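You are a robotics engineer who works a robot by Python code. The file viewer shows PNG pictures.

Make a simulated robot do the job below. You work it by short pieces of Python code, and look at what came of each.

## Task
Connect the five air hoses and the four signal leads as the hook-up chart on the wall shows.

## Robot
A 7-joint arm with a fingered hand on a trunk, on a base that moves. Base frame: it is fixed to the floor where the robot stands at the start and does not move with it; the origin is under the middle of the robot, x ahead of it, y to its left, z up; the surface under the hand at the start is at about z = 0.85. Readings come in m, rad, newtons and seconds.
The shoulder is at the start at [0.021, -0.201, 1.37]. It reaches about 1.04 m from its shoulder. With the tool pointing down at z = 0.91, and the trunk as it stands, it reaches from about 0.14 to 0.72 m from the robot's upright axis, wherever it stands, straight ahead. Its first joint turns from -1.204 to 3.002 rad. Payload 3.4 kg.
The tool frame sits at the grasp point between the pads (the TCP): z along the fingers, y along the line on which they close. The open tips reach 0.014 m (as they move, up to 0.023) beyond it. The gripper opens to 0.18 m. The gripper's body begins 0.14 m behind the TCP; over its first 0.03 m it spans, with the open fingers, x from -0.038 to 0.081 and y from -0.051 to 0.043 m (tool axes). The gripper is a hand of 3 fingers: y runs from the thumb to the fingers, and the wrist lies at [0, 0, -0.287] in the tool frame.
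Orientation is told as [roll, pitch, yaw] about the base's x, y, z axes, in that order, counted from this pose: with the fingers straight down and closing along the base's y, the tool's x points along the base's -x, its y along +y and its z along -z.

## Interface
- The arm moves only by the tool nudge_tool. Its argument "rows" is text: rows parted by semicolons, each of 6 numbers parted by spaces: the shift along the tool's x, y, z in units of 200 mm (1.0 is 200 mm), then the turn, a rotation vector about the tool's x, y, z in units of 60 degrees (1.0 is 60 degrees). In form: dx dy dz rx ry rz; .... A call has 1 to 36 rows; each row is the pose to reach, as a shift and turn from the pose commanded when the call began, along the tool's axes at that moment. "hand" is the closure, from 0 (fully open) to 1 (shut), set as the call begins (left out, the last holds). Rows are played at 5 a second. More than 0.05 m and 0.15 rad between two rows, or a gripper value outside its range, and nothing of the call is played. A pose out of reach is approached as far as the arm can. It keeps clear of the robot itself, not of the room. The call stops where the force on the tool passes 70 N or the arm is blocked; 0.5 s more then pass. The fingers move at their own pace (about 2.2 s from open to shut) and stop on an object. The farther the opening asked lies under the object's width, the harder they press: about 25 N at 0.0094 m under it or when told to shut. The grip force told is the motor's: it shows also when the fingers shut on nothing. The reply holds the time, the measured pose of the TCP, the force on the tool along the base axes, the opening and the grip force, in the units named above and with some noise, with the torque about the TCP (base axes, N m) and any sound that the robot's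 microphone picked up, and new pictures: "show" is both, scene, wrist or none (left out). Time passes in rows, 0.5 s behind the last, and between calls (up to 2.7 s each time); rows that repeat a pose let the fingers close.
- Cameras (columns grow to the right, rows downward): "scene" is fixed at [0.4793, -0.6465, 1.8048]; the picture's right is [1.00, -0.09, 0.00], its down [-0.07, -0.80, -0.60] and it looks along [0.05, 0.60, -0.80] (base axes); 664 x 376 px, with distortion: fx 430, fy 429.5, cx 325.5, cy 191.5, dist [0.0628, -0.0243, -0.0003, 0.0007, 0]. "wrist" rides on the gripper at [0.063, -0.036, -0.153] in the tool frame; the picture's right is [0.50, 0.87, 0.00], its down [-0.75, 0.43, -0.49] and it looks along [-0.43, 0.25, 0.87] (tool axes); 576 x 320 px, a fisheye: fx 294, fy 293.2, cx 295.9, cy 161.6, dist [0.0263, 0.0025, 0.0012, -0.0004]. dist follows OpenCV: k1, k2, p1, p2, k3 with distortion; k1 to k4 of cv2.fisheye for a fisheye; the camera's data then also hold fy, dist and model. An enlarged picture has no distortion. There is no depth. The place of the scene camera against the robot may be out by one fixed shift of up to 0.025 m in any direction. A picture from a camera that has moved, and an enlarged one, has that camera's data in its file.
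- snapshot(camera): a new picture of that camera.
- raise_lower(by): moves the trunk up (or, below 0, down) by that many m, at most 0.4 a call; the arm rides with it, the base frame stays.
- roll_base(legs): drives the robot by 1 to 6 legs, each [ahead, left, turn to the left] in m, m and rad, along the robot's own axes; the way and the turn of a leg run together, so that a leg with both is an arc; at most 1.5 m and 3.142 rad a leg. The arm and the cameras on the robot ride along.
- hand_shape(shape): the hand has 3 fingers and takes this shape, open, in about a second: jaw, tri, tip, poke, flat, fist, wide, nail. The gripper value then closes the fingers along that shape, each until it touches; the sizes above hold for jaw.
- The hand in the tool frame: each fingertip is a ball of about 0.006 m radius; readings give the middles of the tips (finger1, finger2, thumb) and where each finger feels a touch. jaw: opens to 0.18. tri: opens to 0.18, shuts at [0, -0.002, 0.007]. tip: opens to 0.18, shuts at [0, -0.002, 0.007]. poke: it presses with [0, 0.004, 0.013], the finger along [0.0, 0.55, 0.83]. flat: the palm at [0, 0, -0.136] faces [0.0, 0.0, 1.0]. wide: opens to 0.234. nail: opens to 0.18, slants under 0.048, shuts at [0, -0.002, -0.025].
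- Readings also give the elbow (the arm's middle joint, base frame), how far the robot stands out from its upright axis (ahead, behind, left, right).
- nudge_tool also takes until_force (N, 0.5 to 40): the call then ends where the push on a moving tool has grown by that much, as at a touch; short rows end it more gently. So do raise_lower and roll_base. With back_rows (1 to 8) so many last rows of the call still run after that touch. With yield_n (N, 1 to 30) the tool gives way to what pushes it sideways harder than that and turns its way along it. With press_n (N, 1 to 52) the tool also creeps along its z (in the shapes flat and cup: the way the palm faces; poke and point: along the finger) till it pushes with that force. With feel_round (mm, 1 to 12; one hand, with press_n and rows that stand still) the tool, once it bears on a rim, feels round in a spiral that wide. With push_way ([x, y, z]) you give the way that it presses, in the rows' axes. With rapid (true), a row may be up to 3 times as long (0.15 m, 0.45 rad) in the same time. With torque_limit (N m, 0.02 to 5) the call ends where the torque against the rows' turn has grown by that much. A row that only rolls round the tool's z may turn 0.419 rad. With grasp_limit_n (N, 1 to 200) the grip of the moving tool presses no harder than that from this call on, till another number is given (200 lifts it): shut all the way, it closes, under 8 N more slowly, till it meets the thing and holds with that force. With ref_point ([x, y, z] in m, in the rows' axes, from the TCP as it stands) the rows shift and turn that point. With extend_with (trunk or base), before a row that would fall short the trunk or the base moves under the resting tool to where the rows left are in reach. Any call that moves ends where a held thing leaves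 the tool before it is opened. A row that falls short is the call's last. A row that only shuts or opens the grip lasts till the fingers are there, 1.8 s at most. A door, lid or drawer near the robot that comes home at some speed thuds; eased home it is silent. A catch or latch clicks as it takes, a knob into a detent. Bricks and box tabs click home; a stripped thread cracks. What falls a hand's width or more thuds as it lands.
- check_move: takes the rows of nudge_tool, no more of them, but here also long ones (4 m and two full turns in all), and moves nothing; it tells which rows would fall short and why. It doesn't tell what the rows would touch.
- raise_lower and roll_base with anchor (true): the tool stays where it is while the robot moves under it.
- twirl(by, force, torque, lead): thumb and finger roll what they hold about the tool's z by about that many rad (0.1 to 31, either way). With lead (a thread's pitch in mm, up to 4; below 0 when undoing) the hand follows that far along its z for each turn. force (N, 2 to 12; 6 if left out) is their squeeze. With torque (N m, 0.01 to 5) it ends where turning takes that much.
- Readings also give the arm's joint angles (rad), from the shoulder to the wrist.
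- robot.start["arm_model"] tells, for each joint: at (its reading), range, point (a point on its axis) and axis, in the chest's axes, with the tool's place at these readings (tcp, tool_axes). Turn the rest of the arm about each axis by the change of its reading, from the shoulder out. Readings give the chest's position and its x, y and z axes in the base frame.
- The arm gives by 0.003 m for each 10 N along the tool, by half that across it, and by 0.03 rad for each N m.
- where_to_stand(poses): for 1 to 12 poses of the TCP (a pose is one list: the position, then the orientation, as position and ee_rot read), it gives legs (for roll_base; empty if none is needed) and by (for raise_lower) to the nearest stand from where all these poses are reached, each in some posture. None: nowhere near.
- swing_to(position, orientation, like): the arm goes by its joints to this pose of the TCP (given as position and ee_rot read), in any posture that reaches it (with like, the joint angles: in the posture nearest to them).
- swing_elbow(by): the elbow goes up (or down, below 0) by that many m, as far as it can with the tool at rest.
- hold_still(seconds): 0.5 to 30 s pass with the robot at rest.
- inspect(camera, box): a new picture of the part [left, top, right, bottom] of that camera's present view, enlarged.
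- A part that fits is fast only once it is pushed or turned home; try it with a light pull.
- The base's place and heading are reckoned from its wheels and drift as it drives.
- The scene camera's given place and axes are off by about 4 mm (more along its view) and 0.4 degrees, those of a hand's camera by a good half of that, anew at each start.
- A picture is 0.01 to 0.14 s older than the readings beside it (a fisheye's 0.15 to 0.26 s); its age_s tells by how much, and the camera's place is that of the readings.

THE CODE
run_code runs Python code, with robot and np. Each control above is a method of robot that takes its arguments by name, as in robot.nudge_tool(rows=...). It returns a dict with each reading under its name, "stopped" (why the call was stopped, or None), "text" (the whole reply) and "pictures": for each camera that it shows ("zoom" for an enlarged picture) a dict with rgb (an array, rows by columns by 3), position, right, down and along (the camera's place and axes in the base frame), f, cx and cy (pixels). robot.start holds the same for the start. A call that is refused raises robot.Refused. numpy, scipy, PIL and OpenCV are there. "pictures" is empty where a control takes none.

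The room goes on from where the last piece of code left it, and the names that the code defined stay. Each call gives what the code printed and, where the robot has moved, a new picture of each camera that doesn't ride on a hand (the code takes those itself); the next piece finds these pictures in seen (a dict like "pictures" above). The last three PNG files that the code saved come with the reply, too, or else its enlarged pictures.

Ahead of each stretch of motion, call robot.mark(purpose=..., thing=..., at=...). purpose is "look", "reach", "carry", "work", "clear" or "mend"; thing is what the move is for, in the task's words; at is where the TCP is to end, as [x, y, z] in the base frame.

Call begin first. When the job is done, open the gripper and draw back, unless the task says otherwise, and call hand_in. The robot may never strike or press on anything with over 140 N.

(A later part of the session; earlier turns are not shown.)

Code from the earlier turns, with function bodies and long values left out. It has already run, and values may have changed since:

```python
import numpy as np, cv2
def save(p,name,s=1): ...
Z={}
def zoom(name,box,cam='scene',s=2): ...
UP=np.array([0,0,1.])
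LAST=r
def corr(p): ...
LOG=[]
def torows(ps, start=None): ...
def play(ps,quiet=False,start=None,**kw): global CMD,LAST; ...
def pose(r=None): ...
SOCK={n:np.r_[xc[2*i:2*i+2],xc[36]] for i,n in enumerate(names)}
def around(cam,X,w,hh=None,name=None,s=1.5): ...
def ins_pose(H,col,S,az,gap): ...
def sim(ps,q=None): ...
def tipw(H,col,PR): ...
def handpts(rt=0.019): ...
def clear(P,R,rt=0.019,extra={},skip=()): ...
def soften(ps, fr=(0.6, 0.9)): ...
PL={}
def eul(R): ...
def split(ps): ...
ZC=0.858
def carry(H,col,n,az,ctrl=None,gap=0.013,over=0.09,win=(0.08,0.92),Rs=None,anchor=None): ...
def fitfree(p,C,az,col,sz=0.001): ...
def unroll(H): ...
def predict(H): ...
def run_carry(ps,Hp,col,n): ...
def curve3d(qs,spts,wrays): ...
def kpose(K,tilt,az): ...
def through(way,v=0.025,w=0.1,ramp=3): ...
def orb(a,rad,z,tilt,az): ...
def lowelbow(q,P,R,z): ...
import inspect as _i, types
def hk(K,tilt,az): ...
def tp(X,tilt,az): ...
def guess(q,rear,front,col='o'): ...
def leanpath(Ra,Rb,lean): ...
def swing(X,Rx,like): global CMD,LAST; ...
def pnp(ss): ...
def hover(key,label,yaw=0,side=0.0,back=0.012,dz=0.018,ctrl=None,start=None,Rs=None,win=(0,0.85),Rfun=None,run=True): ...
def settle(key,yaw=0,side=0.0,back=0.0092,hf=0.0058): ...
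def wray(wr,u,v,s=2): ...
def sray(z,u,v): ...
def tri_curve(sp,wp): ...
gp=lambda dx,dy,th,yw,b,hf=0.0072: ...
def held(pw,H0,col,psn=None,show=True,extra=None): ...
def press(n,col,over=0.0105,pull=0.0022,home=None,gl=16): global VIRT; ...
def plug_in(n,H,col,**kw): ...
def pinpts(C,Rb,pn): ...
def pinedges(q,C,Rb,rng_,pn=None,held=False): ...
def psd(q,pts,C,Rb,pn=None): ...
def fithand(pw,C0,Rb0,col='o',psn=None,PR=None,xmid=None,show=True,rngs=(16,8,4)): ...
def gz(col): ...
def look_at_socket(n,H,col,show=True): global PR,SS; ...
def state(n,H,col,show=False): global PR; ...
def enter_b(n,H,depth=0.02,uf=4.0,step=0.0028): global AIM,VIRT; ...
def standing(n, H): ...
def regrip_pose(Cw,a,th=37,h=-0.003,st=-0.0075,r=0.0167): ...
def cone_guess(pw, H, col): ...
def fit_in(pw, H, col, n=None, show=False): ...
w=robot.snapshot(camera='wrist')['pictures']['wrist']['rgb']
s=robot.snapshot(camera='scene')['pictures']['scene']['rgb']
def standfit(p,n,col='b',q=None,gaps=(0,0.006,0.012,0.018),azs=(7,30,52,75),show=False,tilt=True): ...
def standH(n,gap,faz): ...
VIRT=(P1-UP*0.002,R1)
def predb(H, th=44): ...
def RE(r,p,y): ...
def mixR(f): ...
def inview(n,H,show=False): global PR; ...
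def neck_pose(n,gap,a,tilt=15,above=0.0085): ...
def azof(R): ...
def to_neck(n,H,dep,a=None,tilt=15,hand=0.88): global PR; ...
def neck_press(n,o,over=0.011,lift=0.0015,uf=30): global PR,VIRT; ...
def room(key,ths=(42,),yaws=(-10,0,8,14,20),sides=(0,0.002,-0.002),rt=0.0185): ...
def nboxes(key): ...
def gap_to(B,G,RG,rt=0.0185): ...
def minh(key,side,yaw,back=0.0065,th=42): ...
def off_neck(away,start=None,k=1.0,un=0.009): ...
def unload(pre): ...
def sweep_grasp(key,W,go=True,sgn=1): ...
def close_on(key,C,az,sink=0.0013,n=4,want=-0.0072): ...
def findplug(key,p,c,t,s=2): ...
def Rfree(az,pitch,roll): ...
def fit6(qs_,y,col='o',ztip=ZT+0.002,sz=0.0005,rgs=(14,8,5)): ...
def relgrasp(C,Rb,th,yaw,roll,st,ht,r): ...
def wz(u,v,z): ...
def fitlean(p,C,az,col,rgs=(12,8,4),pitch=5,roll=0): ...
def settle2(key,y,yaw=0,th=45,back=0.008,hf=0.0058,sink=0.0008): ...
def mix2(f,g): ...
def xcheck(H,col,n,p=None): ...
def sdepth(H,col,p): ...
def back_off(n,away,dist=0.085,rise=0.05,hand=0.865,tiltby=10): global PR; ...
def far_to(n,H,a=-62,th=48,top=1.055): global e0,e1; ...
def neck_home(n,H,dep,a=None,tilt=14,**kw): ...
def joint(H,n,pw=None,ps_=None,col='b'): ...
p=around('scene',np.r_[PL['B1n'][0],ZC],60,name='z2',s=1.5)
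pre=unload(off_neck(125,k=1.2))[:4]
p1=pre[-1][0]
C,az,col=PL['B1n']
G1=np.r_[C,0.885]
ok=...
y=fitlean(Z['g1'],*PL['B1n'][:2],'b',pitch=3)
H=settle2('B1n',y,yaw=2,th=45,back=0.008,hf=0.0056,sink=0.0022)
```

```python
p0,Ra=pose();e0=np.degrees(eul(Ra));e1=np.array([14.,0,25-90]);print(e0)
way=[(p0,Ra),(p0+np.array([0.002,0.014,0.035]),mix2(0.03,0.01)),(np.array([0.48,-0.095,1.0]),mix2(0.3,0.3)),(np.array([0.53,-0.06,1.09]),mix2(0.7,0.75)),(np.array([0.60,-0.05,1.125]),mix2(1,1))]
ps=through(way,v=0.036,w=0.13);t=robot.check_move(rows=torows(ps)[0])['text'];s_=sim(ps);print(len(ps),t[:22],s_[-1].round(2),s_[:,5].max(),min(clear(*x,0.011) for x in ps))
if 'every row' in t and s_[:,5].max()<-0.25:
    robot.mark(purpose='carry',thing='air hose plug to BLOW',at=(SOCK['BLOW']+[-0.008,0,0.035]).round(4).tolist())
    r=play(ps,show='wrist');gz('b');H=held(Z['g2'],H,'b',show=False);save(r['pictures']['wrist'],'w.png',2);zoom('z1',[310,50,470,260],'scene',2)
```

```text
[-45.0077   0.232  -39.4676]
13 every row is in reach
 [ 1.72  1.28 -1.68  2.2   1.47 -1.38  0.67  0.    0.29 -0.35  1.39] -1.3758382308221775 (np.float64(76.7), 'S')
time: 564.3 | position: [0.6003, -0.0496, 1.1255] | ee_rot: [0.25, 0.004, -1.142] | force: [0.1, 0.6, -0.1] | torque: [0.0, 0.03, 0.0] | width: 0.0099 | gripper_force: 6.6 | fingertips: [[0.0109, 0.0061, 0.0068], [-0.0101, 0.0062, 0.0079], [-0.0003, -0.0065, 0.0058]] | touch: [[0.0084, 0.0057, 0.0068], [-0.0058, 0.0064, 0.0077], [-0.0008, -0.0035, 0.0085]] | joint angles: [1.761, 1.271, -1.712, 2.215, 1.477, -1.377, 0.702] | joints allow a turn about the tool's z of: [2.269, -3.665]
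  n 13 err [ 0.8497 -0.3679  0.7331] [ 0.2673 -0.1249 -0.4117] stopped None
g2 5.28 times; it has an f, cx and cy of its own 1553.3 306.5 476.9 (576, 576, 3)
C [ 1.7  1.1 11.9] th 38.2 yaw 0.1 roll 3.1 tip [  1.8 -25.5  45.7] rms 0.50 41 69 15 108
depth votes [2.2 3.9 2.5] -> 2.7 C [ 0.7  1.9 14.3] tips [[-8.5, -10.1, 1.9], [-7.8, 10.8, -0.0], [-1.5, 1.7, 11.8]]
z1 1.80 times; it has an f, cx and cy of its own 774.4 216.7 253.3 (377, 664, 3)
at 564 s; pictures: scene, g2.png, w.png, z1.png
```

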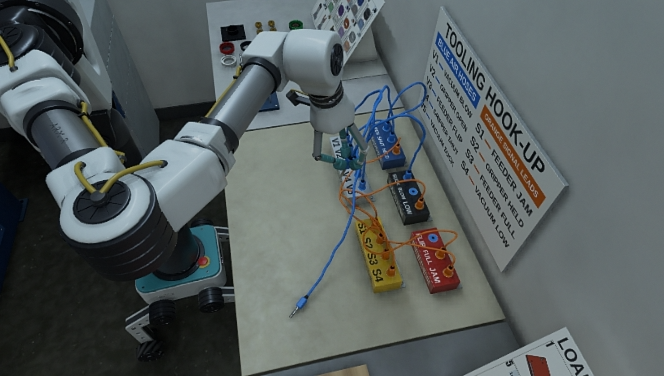

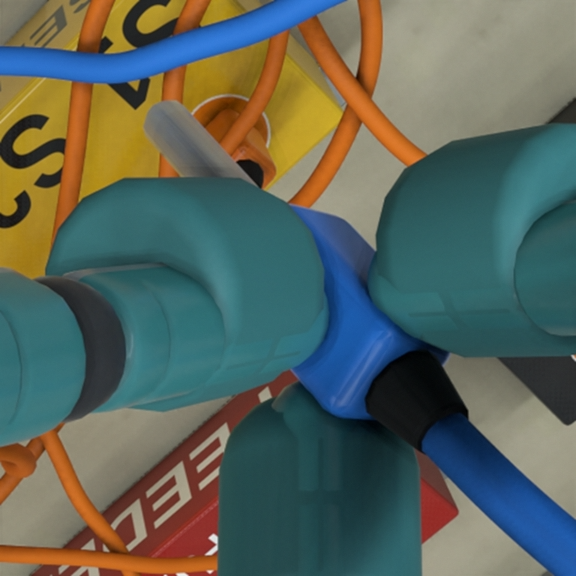

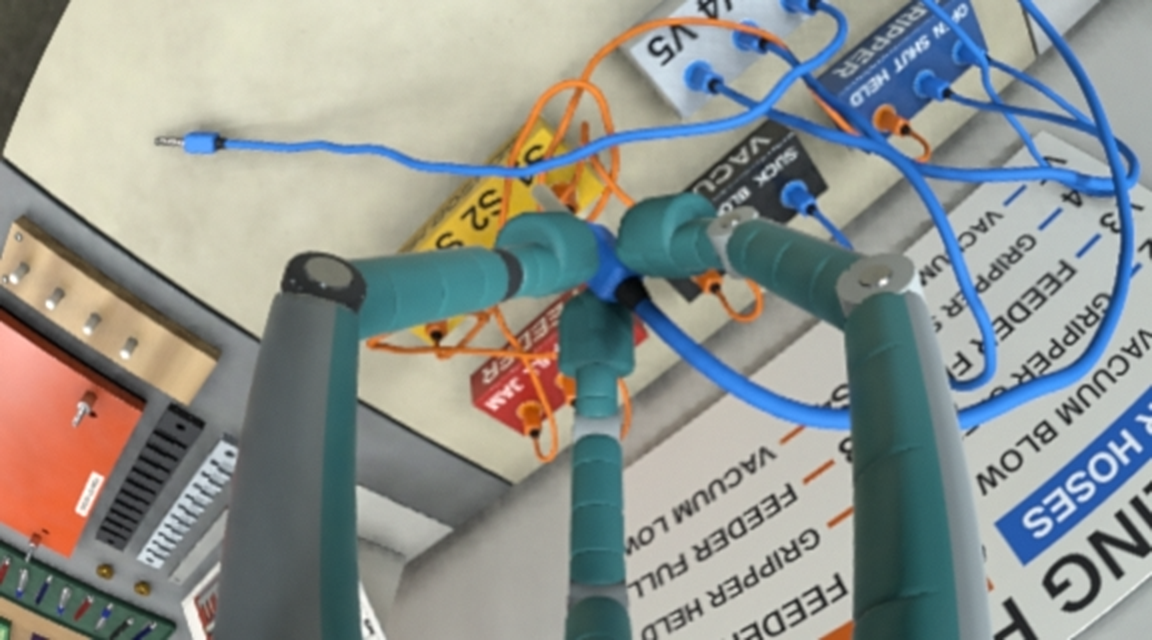

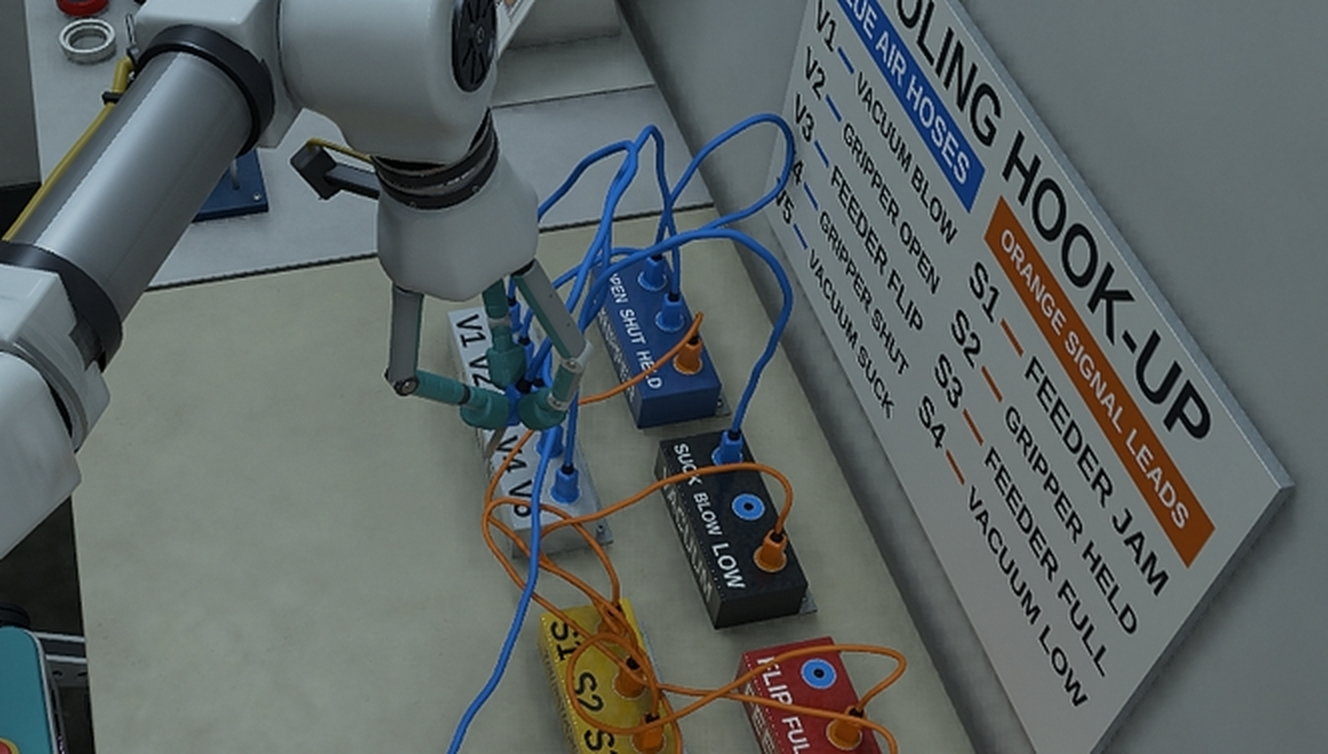

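```python
wr=corr(LAST['pictures']['wrist']);qs=corr(Z['z1'])
print('B5');tri_curve([(568,468),(572,420),(578,350),(592,300),(620,268),(665,243),(705,232),(740,236),(772,258),(788,290),(783,325),(763,365),(745,398),(736,432)],[(745,100),(800,125),(860,143),(910,165),(940,215),(965,275),(990,335),(985,375),(960,386),(845,243),(820,215)])
print('B4');tri_curve([(552,420),(565,370),(585,320),(603,280),(608,220),(622,180),(652,128),(662,150),(668,220),(676,280)],[(800,75),(860,130),(930,168),(1000,175),(1080,185),(1130,175),(1080,128),(990,105)])
print('LOW');LOWs=[(778,533),(790,500),(785,478),(760,466),(720,468),(670,480),(630,502),(590,518),(555,528),(540,545),(552,570),(590,595)]
tri_curve(LOWs,[(722,305),(742,320),(760,300),(755,280),(625,198),(605,178),(588,155)])
old=[r for r in LOG if abs(r['time']-343.1)<0.05][0];wr=corr(old['pictures']['wrist']);tri_curve(LOWs,[(1010,280),(1068,305),(1000,365),(945,415),(810,528)])
```

```text
B5
(745, 100) [([0.664, 0.054, 0.965], np.float64(0.1))]
(800, 125) [([0.664, 0.058, 1.02], np.float64(0.1))]
(860, 143) [([0.669, 0.07, 1.052], np.float64(0.1)), ([0.835, 0.17, 0.833], np.float64(0.2))]
(910, 165) [([0.679, 0.081, 1.073], np.float64(0.1)), ([0.855, 0.19, 0.875], np.float64(0.1))]
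(940, 215) [([0.688, 0.074, 1.099], np.float64(0.1)), ([0.846, 0.161, 0.954], np.float64(0.0))]
(965, 275) [([0.705, 0.067, 1.12], np.float64(0.1)), ([0.817, 0.12, 1.036], np.float64(0.0))]
(990, 335) [([0.734, 0.067, 1.132], np.float64(0.0)), ([0.771, 0.082, 1.111], np.float64(0.0))]
(985, 375) [([0.73, 0.051, 1.148], np.float64(0.0)), ([0.761, 0.062, 1.132], np.float64(0.0))]
(960, 386) [([0.702, 0.031, 1.161], np.float64(0.1)), ([0.782, 0.055, 1.118], np.float64(0.1))]
(845, 243) [([0.659, 0.025, 1.11], np.float64(0.0)), ([0.795, 0.071, 0.97], np.float64(0.1))]
(820, 215) [([0.657, 0.026, 1.091], np.float64(0.0)), ([0.795, 0.074, 0.931], np.float64(0.1))]
B4
(800, 75) [([0.66, 0.084, 0.983], np.float64(0.0))]
(860, 130) [([0.669, 0.076, 1.044], np.float64(0.1))]
(930, 168) [([0.682, 0.087, 1.079], np.float64(0.0))]
(1000, 175) [([0.685, 0.106, 1.104], np.float64(0.1)), ([0.742, 0.148, 1.053], np.float64(0.0))]
(1080, 185) [([0.7, 0.136, 1.124], np.float64(0.0)), ([0.735, 0.165, 1.098], np.float64(0.1))]
(1130, 175) [([0.725, 0.18, 1.121], np.float64(0.0)), ([0.729, 0.184, 1.118], np.float64(0.1))]
(1080, 128) [([0.714, 0.181, 1.087], np.float64(0.0)), ([0.75, 0.218, 1.056], np.float64(0.0))]
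(990, 105) [([0.697, 0.151, 1.052], np.float64(0.1)), ([0.766, 0.216, 0.973], np.float64(0.1))]
LOW
(722, 305) [([0.803, -0.025, 0.942], np.float64(0.1)), ([0.744, -0.025, 1.006], np.float64(0.1))]
(742, 320) [([0.803, -0.019, 0.966], np.float64(0.0)), ([0.77, -0.02, 0.999], np.float64(0.0))]
(760, 300) [([0.808, -0.0, 0.955], np.float64(0.0)), ([0.799, -0.001, 0.964], np.float64(0.0))]
(755, 280) [([0.819, 0.007, 0.922], np.float64(0.1)), ([0.776, 0.003, 0.97], np.float64(0.0))]
(625, 198) [([0.665, -0.035, 0.977], np.float64(0.1))]
(605, 178) [([0.649, -0.037, 0.974], np.float64(0.1))]
(588, 155) [([0.636, -0.037, 0.966], np.float64(0.0))]
(1010, 280) [([0.804, -0.022, 0.935], np.float64(0.1)), ([0.781, 0.009, 0.962], np.float64(0.1))]
(1068, 305) [([0.803, -0.01, 0.968], np.float64(0.0)), ([0.803, -0.009, 0.969], np.float64(0.0))]
(1000, 365) [([0.764, -0.004, 0.978], np.float64(0.1))]
(945, 415) [([0.741, -0.008, 0.981], np.float64(0.0))]
(810, 528) [([0.691, -0.029, 0.983], np.float64(0.1))]
at 564 s; pictures: none, as the robot has not moved
```

```python
def poly(P,n=8):
    from scipy.interpolate import CubicSpline
    P=np.array(P);t=np.r_[0,np.cumsum(np.linalg.norm(np.diff(P,axis=0),axis=1))];return CubicSpline(t,P)(np.linspace(0,t[-1],int(t[-1]/0.002)))
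STR={'LOW':(poly([(0.803,-0.025,0.92),(0.803,-0.022,0.94),(0.803,-0.010,0.966),(0.785,-0.002,0.974),(0.764,-0.004,0.978),(0.741,-0.008,0.981),(0.691,-0.029,0.983),(0.665,-0.035,0.977),(0.636,-0.037,0.966)]),0.002),
 'B5':(poly([(0.664,0.051,0.92),(0.664,0.054,0.965),(0.664,0.058,1.02),(0.671,0.068,1.06),(0.688,0.072,1.099),(0.705,0.067,1.12),(0.745,0.063,1.133),(0.782,0.055,1.118),(0.805,0.055,1.07),(0.803,0.064,1.01),(0.795,0.071,0.97),(0.79,0.07,0.92)]),0.003)}
def parts(P,R,rt):
    X,rad=handpts(rt);X=np.vstack([X,[[0.045,-0.026,-0.165]]]);rad=np.r_[rad,0.008];X=P+X@R.T;G={'f1':slice(0,27),'f2':slice(27,54),'th':slice(54,81),'body':slice(81,84),'cam':slice(84,86)};out={}
    for s_,(S,r_) in STR.items():
        d=np.linalg.norm(X[:,None]-S[None],axis=2).min(1)-rad-r_
        for g,sl in G.items(): out[s_+'-'+g]=d[sl].min()
    return out
def worst(poses,rt):
    L=[parts(P,R,rt) for P,R in poses];o={k:min(x[k] for x in L) for k in L[0]};return {k:int(round(v*1000)) for k,v in o.items() if v<0.012}
for th in (30,38):
  for a_ in (0,8,14,20,26,34):
    Hp=predb(H,th);print(th,a_,worst([ins_pose(Hp,'b',SOCK['BLOW'],a_,g) for g in np.arange(-0.016,0.08,0.004)],0.0125))
for tl in (4,10,15):
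  for a_ in (2,8,14,20): print('neck',tl,a_,worst([neck_pose('BLOW',g,a_,tl) for g in (0.016,)],0.017),worst([neck_pose('BLOW',g,a_,tl) for g in (0.016,0.008,0)],0.008))
```

```text
30 0 {'LOW-f2': -9, 'B5-f1': -12, 'B5-body': -10, 'B5-cam': -7}
30 8 {'LOW-f2': -9, 'LOW-th': 12, 'B5-f1': -6, 'B5-body': 3, 'B5-cam': -18}
30 14 {'LOW-f2': -10, 'LOW-th': 6, 'B5-f1': -1, 'B5-cam': -15}
30 20 {'LOW-f2': -8, 'LOW-th': -1, 'B5-f1': 4, 'B5-cam': -2}
30 26 {'LOW-f2': -6, 'LOW-th': -10, 'B5-f1': 8, 'B5-cam': 12}
30 34 {'LOW-f2': -1, 'LOW-th': -10}
38 0 {'LOW-f2': -8, 'B5-f1': -9, 'B5-body': -8, 'B5-cam': -5}
38 8 {'LOW-f2': -9, 'B5-f1': 0, 'B5-body': 8, 'B5-cam': -6}
38 14 {'LOW-f2': -9, 'LOW-th': 6, 'B5-f1': 7, 'B5-cam': -4}
38 20 {'LOW-f2': -10, 'LOW-th': -1, 'B5-cam': 6}
38 26 {'LOW-f2': -10, 'LOW-th': -11}
38 34 {'LOW-f2': -6, 'LOW-th': -9}
neck 4 2 {'LOW-f2': 2, 'B5-f1': -9, 'B5-body': -22, 'B5-cam': 9} {'LOW-f2': 1, 'B5-f1': -13, 'B5-body': -23, 'B5-cam': 9}
neck 4 8 {'LOW-f2': 6, 'B5-f1': -11, 'B5-body': -21, 'B5-cam': 9} {'LOW-f2': 5, 'B5-f1': -11, 'B5-body': -21, 'B5-cam': 9}
neck 4 14 {'LOW-f2': 9, 'LOW-th': 7, 'B5-f1': -11, 'B5-body': -20, 'B5-cam': 7} {'LOW-f2': 8, 'LOW-th': 7, 'B5-f1': -11, 'B5-body': -20, 'B5-cam': 7}
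neck 4 20 {'LOW-th': 2, 'B5-f1': -8, 'B5-body': -18, 'B5-cam': 3} {'LOW-f2': 11, 'LOW-th': 2, 'B5-f1': -9, 'B5-body': -19, 'B5-cam': 3}
neck 10 2 {'LOW-f2': 0, 'B5-f1': -4, 'B5-body': -18} {'LOW-f2': -3, 'B5-f1': -5, 'B5-body': -18}
neck 10 8 {'LOW-f2': 4, 'B5-f1': -4, 'B5-body': -15, 'B5-cam': 8} {'LOW-f2': 1, 'B5-f1': -8, 'B5-body': -15, 'B5-cam': 8}
neck 10 14 {'LOW-f2': 7, 'LOW-th': 7, 'B5-f1': -8, 'B5-body': -12, 'B5-cam': 2} {'LOW-f2': 5, 'LOW-th': 6, 'B5-f1': -11, 'B5-body': -12, 'B5-cam': 2}
neck 10 20 {'LOW-f2': 11, 'LOW-th': 1, 'B5-f1': -11, 'B5-body': -10, 'B5-cam': -1} {'LOW-f2': 9, 'LOW-th': 0, 'B5-f1': -10, 'B5-body': -10, 'B5-cam': -1}
neck 15 2 {'LOW-f2': -2, 'B5-f1': -6, 'B5-body': -11, 'B5-cam': 9} {'LOW-f2': -6, 'B5-f1': -9, 'B5-body': -11, 'B5-cam': 9}
neck 15 8 {'LOW-f2': 2, 'B5-f1': -9, 'B5-body': -7, 'B5-cam': 0} {'LOW-f2': -2, 'B5-f1': -12, 'B5-body': -7, 'B5-cam': 0}
neck 15 14 {'LOW-f2': 5, 'LOW-th': 6, 'B5-f1': -11, 'B5-body': -4, 'B5-cam': -5} {'LOW-f2': 2, 'LOW-th': 6, 'B5-f1': -9, 'B5-body': -4, 'B5-cam': -5}
neck 15 20 {'LOW-f2': 9, 'LOW-th': 0, 'B5-f1': -9, 'B5-body': 0, 'B5-cam': -4} {'LOW-f2': 5, 'LOW-th': -1, 'B5-f1': -5, 'B5-body': 0, 'B5-cam': -4}
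at 564 s; pictures: none, as the robot has not moved
```

```python
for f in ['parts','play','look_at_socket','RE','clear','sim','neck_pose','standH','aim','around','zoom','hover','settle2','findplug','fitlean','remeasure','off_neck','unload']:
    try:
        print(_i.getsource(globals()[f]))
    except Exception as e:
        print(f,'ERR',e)
print({k:np.array(v).round(3).tolist() for k,v in STR.items()} if isinstance(STR,dict) else STR)
s=robot.snapshot(camera='scene')['pictures']['scene'];w=robot.snapshot(camera='wrist')['pictures']['wrist']
save(s,'s.png',2);save(w,'w.png',1.5)
```

```text
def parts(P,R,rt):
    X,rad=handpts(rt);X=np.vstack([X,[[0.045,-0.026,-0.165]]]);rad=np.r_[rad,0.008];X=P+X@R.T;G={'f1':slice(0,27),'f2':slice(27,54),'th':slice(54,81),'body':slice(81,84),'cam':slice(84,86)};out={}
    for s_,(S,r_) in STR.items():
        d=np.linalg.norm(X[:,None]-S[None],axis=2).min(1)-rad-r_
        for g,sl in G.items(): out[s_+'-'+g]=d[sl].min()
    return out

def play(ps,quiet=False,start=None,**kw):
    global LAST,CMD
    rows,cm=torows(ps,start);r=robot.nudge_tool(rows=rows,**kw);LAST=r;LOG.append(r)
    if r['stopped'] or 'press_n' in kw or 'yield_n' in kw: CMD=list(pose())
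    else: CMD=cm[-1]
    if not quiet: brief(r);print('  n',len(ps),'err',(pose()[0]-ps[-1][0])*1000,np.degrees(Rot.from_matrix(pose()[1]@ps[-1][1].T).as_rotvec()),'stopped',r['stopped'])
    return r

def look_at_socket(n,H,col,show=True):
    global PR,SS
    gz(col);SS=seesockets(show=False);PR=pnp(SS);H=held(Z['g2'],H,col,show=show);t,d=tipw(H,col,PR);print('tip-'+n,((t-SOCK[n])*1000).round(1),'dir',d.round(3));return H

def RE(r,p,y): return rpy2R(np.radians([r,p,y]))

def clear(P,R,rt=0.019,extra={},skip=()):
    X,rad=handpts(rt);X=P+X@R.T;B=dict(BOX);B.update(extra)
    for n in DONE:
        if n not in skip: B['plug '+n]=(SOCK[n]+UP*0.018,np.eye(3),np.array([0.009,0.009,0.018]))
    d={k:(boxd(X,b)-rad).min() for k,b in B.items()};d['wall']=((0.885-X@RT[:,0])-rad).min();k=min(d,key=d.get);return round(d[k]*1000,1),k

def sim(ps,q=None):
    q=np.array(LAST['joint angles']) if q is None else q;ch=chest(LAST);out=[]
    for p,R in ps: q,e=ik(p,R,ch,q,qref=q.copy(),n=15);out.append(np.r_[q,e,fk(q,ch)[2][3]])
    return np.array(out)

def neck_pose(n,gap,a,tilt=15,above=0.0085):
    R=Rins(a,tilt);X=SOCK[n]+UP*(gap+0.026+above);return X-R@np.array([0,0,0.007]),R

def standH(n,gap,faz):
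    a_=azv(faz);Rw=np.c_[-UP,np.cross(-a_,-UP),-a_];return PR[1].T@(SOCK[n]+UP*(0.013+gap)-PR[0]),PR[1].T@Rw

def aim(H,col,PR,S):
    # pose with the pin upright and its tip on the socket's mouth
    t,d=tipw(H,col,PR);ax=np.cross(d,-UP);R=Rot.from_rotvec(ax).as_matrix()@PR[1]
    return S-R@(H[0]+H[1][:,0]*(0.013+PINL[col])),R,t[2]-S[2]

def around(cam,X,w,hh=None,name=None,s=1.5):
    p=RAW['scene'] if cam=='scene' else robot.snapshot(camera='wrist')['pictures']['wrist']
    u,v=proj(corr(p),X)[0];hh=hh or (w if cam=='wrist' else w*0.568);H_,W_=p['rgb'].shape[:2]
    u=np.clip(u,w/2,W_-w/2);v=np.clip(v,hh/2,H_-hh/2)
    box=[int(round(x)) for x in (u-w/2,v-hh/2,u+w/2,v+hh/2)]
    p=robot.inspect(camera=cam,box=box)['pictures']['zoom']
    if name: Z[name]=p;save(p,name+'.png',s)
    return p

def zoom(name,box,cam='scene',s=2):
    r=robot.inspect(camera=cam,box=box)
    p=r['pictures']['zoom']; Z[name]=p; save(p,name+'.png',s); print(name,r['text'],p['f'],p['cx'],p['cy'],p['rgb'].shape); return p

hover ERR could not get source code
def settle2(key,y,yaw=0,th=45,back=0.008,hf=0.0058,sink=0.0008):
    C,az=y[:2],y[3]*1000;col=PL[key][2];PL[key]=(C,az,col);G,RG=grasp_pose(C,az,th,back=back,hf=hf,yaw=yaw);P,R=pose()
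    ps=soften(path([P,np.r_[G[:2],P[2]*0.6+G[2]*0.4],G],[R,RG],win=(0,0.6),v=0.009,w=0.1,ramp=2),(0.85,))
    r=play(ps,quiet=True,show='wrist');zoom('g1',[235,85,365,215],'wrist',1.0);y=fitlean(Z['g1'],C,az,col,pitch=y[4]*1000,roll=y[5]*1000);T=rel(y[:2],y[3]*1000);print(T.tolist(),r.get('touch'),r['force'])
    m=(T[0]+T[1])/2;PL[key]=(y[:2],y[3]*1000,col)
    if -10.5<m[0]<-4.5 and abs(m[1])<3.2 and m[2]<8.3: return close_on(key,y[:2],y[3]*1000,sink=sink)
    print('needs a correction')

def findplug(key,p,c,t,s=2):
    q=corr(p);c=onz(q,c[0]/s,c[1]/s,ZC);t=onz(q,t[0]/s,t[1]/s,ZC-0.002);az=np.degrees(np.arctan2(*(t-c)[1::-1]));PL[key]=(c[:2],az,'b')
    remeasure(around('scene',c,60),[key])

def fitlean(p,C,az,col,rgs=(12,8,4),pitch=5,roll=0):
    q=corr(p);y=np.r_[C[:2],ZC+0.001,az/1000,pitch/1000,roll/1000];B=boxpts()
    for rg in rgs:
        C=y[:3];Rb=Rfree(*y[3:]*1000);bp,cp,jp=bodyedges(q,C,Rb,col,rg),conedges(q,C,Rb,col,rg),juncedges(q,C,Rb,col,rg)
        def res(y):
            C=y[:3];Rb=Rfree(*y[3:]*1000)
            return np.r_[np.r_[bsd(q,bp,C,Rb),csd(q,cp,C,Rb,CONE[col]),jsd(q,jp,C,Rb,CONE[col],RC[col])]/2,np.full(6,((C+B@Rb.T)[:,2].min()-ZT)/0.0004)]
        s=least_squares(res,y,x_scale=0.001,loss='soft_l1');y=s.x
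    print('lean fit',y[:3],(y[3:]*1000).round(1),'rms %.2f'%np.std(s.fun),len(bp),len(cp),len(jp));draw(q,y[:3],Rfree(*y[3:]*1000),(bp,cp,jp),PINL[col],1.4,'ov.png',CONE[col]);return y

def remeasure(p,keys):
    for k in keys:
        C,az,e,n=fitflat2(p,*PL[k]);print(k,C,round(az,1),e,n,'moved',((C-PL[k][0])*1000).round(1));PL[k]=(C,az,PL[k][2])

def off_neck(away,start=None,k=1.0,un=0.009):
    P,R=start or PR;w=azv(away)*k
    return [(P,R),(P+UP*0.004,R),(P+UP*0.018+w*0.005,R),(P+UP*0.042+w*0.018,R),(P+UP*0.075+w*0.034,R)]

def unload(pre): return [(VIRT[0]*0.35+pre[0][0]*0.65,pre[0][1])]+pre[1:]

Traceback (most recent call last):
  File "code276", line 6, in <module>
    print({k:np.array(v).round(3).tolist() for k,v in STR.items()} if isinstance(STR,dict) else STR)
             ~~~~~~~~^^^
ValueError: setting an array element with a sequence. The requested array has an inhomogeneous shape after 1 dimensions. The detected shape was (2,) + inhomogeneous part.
at 564 s; pictures: none, as the robot has not moved
```

```python
for k,(S,r_) in STR.items(): print(k,len(S),r_,S[::max(1,len(S)//8)].round(3).tolist())
s=robot.snapshot(camera='scene')['pictures']['scene'];w=robot.snapshot(camera='wrist')['pictures']['wrist']
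save(s,'s.png',2);save(w,'w.png',1.5)
around('scene',np.array([0.72,0.03,0.97]),260,name='z1',s=2)
print(pose(),LAST['joint angles'],H)
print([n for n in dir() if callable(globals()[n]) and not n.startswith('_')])
```

```text
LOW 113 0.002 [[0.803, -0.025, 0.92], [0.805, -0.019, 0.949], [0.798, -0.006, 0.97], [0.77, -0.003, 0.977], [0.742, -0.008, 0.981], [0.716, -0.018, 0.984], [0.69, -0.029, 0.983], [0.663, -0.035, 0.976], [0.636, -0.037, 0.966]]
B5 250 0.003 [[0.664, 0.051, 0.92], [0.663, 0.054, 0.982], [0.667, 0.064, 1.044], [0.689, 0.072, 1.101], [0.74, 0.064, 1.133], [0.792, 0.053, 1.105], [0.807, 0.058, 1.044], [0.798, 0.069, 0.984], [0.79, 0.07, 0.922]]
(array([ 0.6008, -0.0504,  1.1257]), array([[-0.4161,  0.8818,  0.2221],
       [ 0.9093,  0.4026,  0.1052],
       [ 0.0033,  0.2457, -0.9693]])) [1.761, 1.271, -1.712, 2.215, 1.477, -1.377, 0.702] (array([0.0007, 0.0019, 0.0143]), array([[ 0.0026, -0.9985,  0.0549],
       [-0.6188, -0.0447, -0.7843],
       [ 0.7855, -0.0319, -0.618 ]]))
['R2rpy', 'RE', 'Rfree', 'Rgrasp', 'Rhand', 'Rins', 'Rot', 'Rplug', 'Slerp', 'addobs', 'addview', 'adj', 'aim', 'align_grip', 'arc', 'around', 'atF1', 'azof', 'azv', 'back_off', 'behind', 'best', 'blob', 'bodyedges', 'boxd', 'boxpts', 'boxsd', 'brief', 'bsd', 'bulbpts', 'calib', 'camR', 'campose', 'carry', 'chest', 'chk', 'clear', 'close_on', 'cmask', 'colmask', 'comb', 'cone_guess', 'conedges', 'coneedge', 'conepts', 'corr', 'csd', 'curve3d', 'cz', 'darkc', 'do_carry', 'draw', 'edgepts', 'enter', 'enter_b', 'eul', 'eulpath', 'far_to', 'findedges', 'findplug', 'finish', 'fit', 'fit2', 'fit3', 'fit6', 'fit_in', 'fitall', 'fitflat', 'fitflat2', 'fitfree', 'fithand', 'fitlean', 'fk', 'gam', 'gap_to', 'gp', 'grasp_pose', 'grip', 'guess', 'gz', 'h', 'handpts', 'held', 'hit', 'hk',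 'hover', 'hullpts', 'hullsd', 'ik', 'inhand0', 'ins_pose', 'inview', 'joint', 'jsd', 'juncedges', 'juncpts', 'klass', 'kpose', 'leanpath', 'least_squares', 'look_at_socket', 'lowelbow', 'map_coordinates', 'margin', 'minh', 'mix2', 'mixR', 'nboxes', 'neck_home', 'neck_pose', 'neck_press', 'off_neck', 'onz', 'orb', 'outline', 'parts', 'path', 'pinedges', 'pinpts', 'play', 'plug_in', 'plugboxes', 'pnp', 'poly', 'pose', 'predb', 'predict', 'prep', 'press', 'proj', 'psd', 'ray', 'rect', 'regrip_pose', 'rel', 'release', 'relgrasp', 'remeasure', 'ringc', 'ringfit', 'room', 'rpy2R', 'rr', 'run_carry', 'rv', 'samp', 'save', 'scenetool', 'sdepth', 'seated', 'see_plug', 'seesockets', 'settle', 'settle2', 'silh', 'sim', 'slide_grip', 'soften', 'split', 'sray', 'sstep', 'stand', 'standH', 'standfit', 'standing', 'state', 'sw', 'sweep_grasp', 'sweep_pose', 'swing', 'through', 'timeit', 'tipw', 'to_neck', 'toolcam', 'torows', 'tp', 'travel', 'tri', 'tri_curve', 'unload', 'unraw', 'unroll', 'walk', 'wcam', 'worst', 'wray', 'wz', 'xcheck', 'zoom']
at 564 s; pictures: s.png, w.png, z1.png
```

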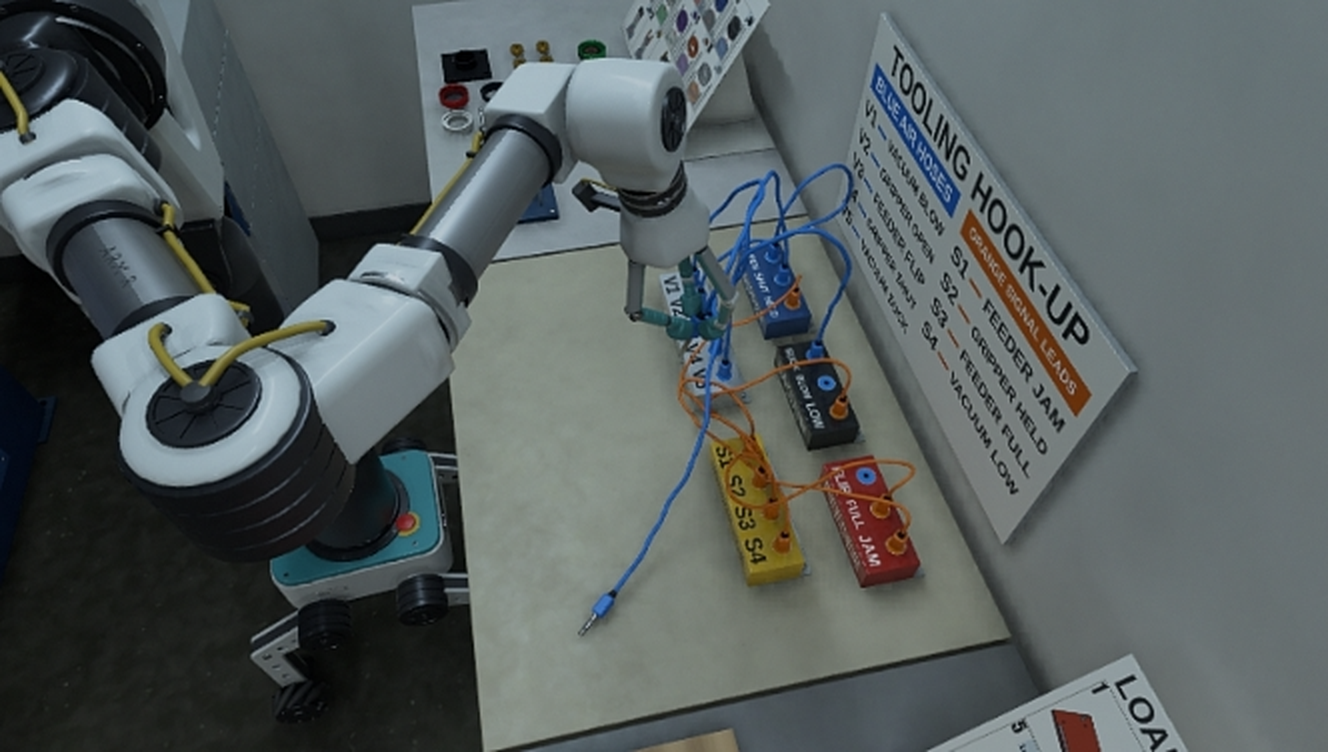

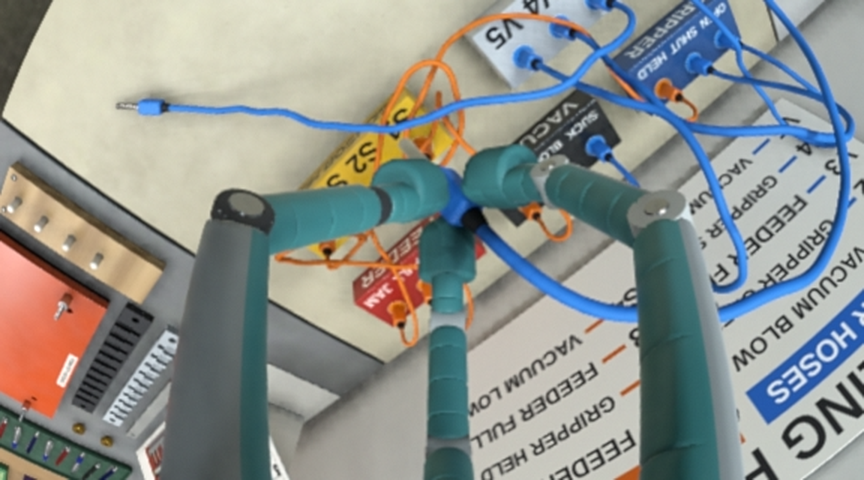

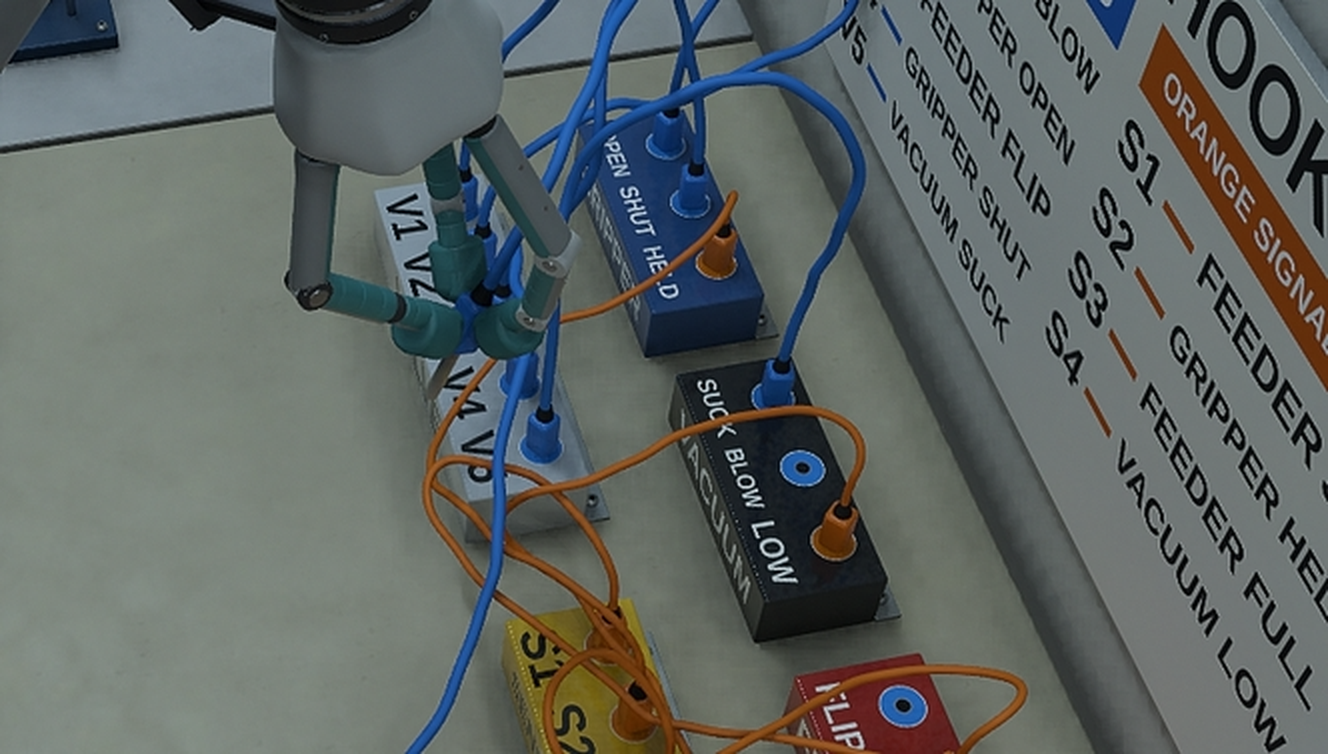

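```python
n='BLOW'
P0,R0v=pose()
Hp=predb(H,39)
for a in (15,18,21):
    Pi,Ri=ins_pose(Hp,'b',SOCK[n],a,0.016)
    print(a,Pi.round(4),np.degrees(eul(Ri)).round(1),worst([(Pi-UP*z,Ri) for z in (0,0.015,0.034)],0.012),clear(Pi-UP*0.034,Ri,0.012))
Pi,Ri=ins_pose(Hp,'b',SOCK[n],18,0.016)
e0,e1=np.degrees(eul(R0v)),np.degrees(eul(Ri));print(e0,e1)
way=[(P0,R0v),(np.array([0.68,-0.035,1.115]),mixR(0.35)),(np.array([0.745,-0.005,1.075]),mixR(0.7)),(Pi+np.array([-0.008,0.0,0.055]),mixR(0.95)),(Pi+UP*0.02,Ri),(Pi,Ri)]
ps=soften(through(way,v=0.022,w=0.1),(0.85,))
print(len(ps),robot.check_move(rows=torows(ps)[0])['text'][:60]);s_=sim(ps);print(s_[-1].round(2),s_[:,5].max())
for P,R in ps:
    t,d=tipw(Hp,'b',(P,R));dl=np.linalg.norm(STR['LOW'][0]-t,axis=1).min()
    print(P.round(3),t.round(3),round(dl*1000),worst([(P,R)],0.012),clear(P,R,0.012),round(np.linalg.norm(P-SOCK['V1']),3))
```

```text
15 [0.7864 0.0205 0.961 ] [ 39.   -0.1 -75. ] {'LOW-f2': -8, 'LOW-th': 9, 'B5-f1': 10, 'B5-cam': -2} (np.float64(11.6), 'plug LOW')
18 [0.7866 0.0199 0.961 ] [ 39.   -0.1 -72. ] {'LOW-f2': -9, 'LOW-th': 4, 'B5-f1': 12, 'B5-cam': 3} (np.float64(11.7), 'plug LOW')
21 [0.7868 0.0193 0.961 ] [ 39.   -0.1 -69. ] {'LOW-f2': -9, 'LOW-th': -1, 'B5-cam': 9} (np.float64(11.7), 'plug LOW')
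[ 14.2255   0.1903 -65.4114] [ 39.      -0.1489 -72.    ]
17 every row is in reach
fingertips at the last pose, as now be
[ 1.29  0.98 -1.79  1.74  0.65 -0.71  1.11  0.    0.36 -0.28  1.3 ] -0.7111683770677488
[ 0.608 -0.049  1.125] [ 0.598 -0.053  1.072] 114 {} (np.float64(192.4), 'plug S1') 0.362
[ 0.622 -0.047  1.124] [ 0.613 -0.05   1.071] 107 {} (np.float64(188.8), 'plug S1') 0.359
[ 0.642 -0.044  1.123] [ 0.635 -0.046  1.069] 97 {} (np.float64(181.8), 'plug S1') 0.354
[ 0.662 -0.04   1.119] [ 0.657 -0.041  1.065] 87 {} (np.float64(176.0), 'plug S1') 0.349
[ 0.682 -0.034  1.114] [ 0.679 -0.035  1.06 ] 78 {} (np.float64(170.8), 'plug S1') 0.344
[ 0.701 -0.028  1.107] [ 0.7   -0.028  1.053] 69 {} (np.float64(164.6), 'plug S1') 0.337
[ 0.718 -0.021  1.098] [ 0.719 -0.02   1.043] 60 {} (np.float64(149.0), 'wall') 0.329
[ 0.733 -0.012  1.086] [ 0.736 -0.011  1.032] 50 {} (np.float64(134.1), 'wall') 0.32
[ 0.747 -0.004  1.073] [ 0.752 -0.001  1.019] 39 {} (np.float64(120.9), 'wall') 0.309
[0.758 0.006 1.058] [0.765 0.009 1.004] 29 {'B5-f1': 5} (np.float64(109.8), 'wall') 0.298
[0.768 0.014 1.041] [0.776 0.017 0.987] 22 {'B5-f1': 4} (np.float64(100.6), 'wall') 0.287
[0.776 0.019 1.022] [0.786 0.023 0.969] 25 {'B5-f1': 10} (np.float64(84.0), 'plug LOW') 0.278
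[0.783 0.02  1.003] [0.793 0.025 0.949] 36 {'LOW-th': 9} (np.float64(65.4), 'plug LOW') 0.271
[0.787 0.02  0.982] [0.798 0.024 0.929] 48 {'LOW-f2': 10, 'LOW-th': 1} (np.float64(47.4), 'plug LOW') 0.266
[0.787 0.02  0.968] [0.798 0.024 0.915] 50 {'LOW-f2': 2, 'LOW-th': 3} (np.float64(37.5), 'plug LOW') 0.262
[0.787 0.02  0.962] [0.798 0.024 0.909] 51 {'LOW-f2': -2, 'LOW-th': 4} (np.float64(34.2), 'plug LOW') 0.26
[0.787 0.02  0.961] [0.798 0.024 0.908] 51 {'LOW-f2': -2, 'LOW-th': 4, 'B5-cam': 12} (np.float64(33.7), 'plug LOW') 0.259
at 564 s; pictures: scene
```

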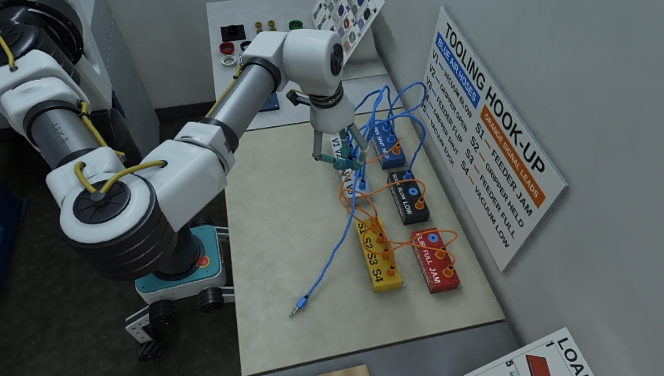

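```python
ps=soften(through(way,v=0.028,w=0.1),(0.85,))
H=run_carry(ps,Hp,'b',n);print(LAST.get('heard'),LAST['stopped'],LAST['force'])
xcheck(H,'b',n)
```

```text
time: 567.6 | position: [0.7841, 0.0187, 0.9611] | ee_rot: [0.679, -0.007, -1.255] | force: [-1.0, 0.2, -0.2] | torque: [0.0, -0.03, 0.02] | width: 0.0094 | gripper_force: 7.2 | fingertips: [[0.0126, 0.0056, 0.007], [-0.0098, 0.0049, 0.0066], [0.0006, -0.0064, 0.0058]] | touch: [[0.0086, 0.0046, 0.0073], [-0.0059, 0.0057, 0.0067], [0.0002, -0.0021, 0.0078]] | joint angles: [1.255, 0.976, -1.758, 1.754, 0.625, -0.74, 1.114] | joints allow a turn about the tool's z of: [3.665, -4.712]
  n 14 err [-0.2414 -0.9342  0.9694] [-0.1543 -0.0341  0.0909] stopped None
g2 5.28 times; it has an f, cx and cy of its own 1553.3 306.5 476.9 (576, 576, 3)
drop S3 3.1
pnp [-1.1 -0.4 -0.6 -3.4 -0.7  0.8] rms 0.97 ['SUCK', 'BLOW', 'LOW', 'S1'] dP [-1.  -0.9 -0.3]
C [ 1.2  1.3 13.9] th 36.7 yaw -0.5 roll 1.3 tip [  0.8 -24.4  48.4] rms 0.69 31 78 32 76
depth votes [ 2.2 -0.3  0.7] -> 0.8 C [ 0.9  1.5 14.6] tips [[-8.7, -11.6, 1.5], [-8.4, 10.8, 1.8], [-2.3, 0.6, 11.6]]
tip-BLOW [-1.  -2.2 16.4] dir [ 0.044 -0.003 -0.999]
None None [-1.0, 0.2, -0.2]
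at 568 s; pictures: scene, ov.png, h2.png, ov2.png
```

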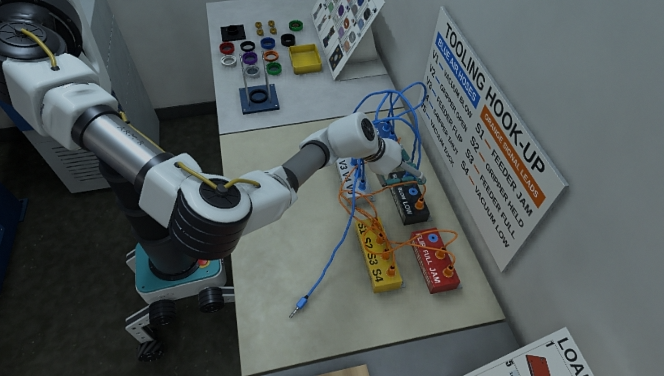

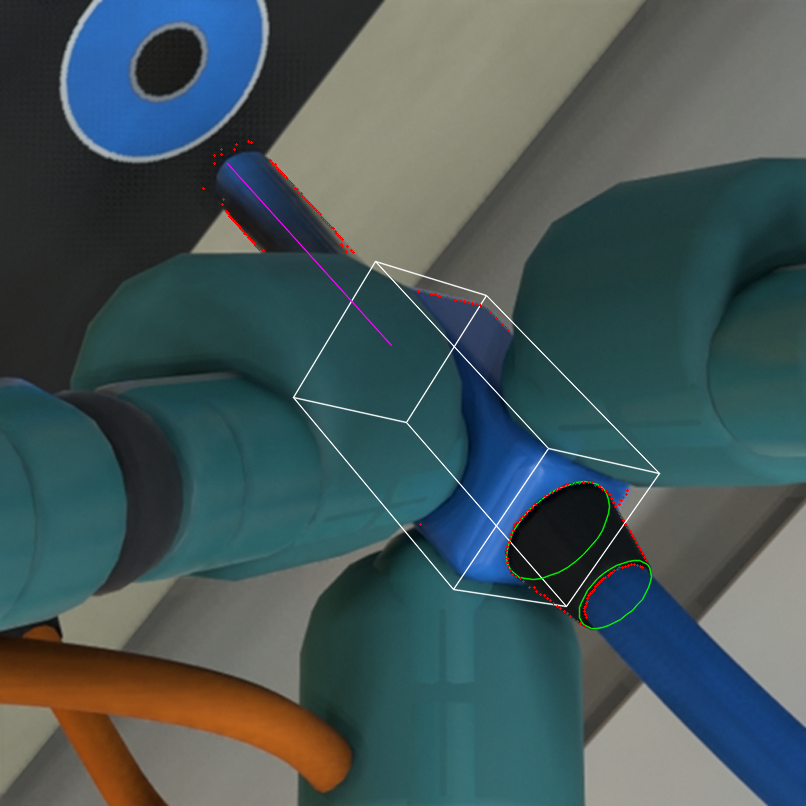

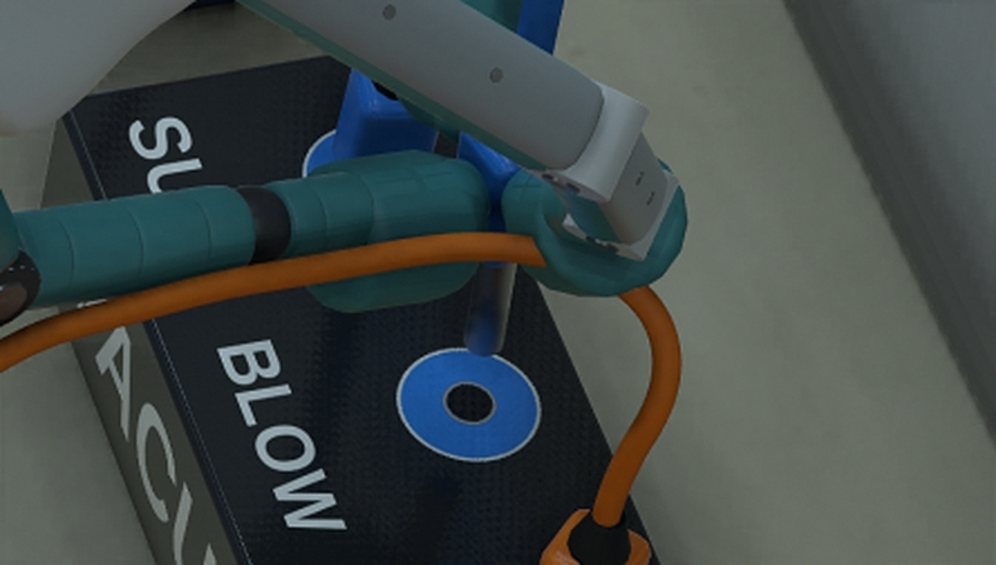

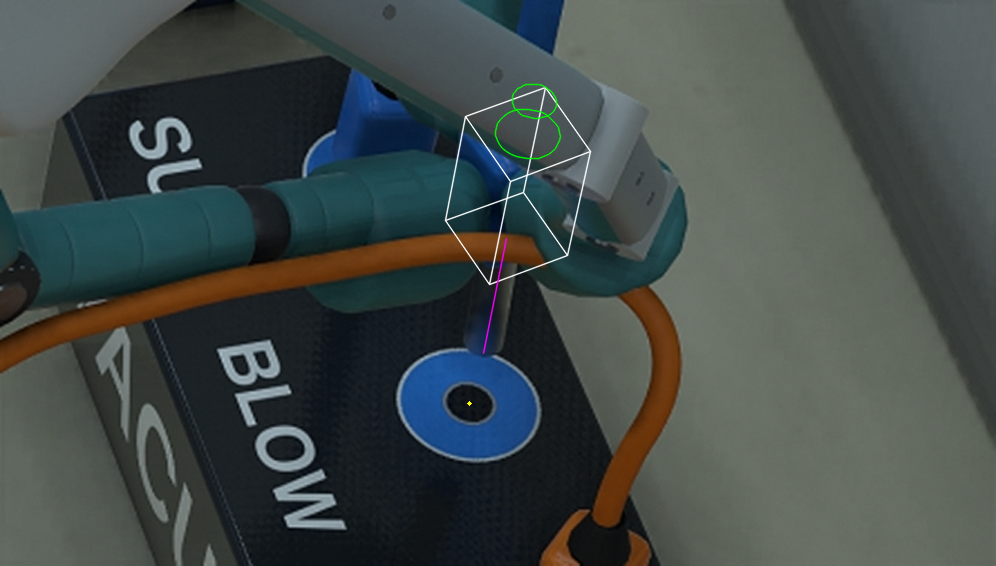

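```python
w=robot.snapshot(camera='wrist')['pictures']['wrist'];save(w,'w.png',2)
zoom('g3',[170,120,350,300],'wrist',1.5)
around('scene',SOCK[n]+UP*0.07+np.array([-0.04,0,0]),160,name='z1',s=2)
```

```text
g3 2.83 times; it has an f, cx and cy of its own 832.3 408.6 125.9 (576, 576, 3)
at 568 s; pictures: w.png, g3.png, z1.png
```

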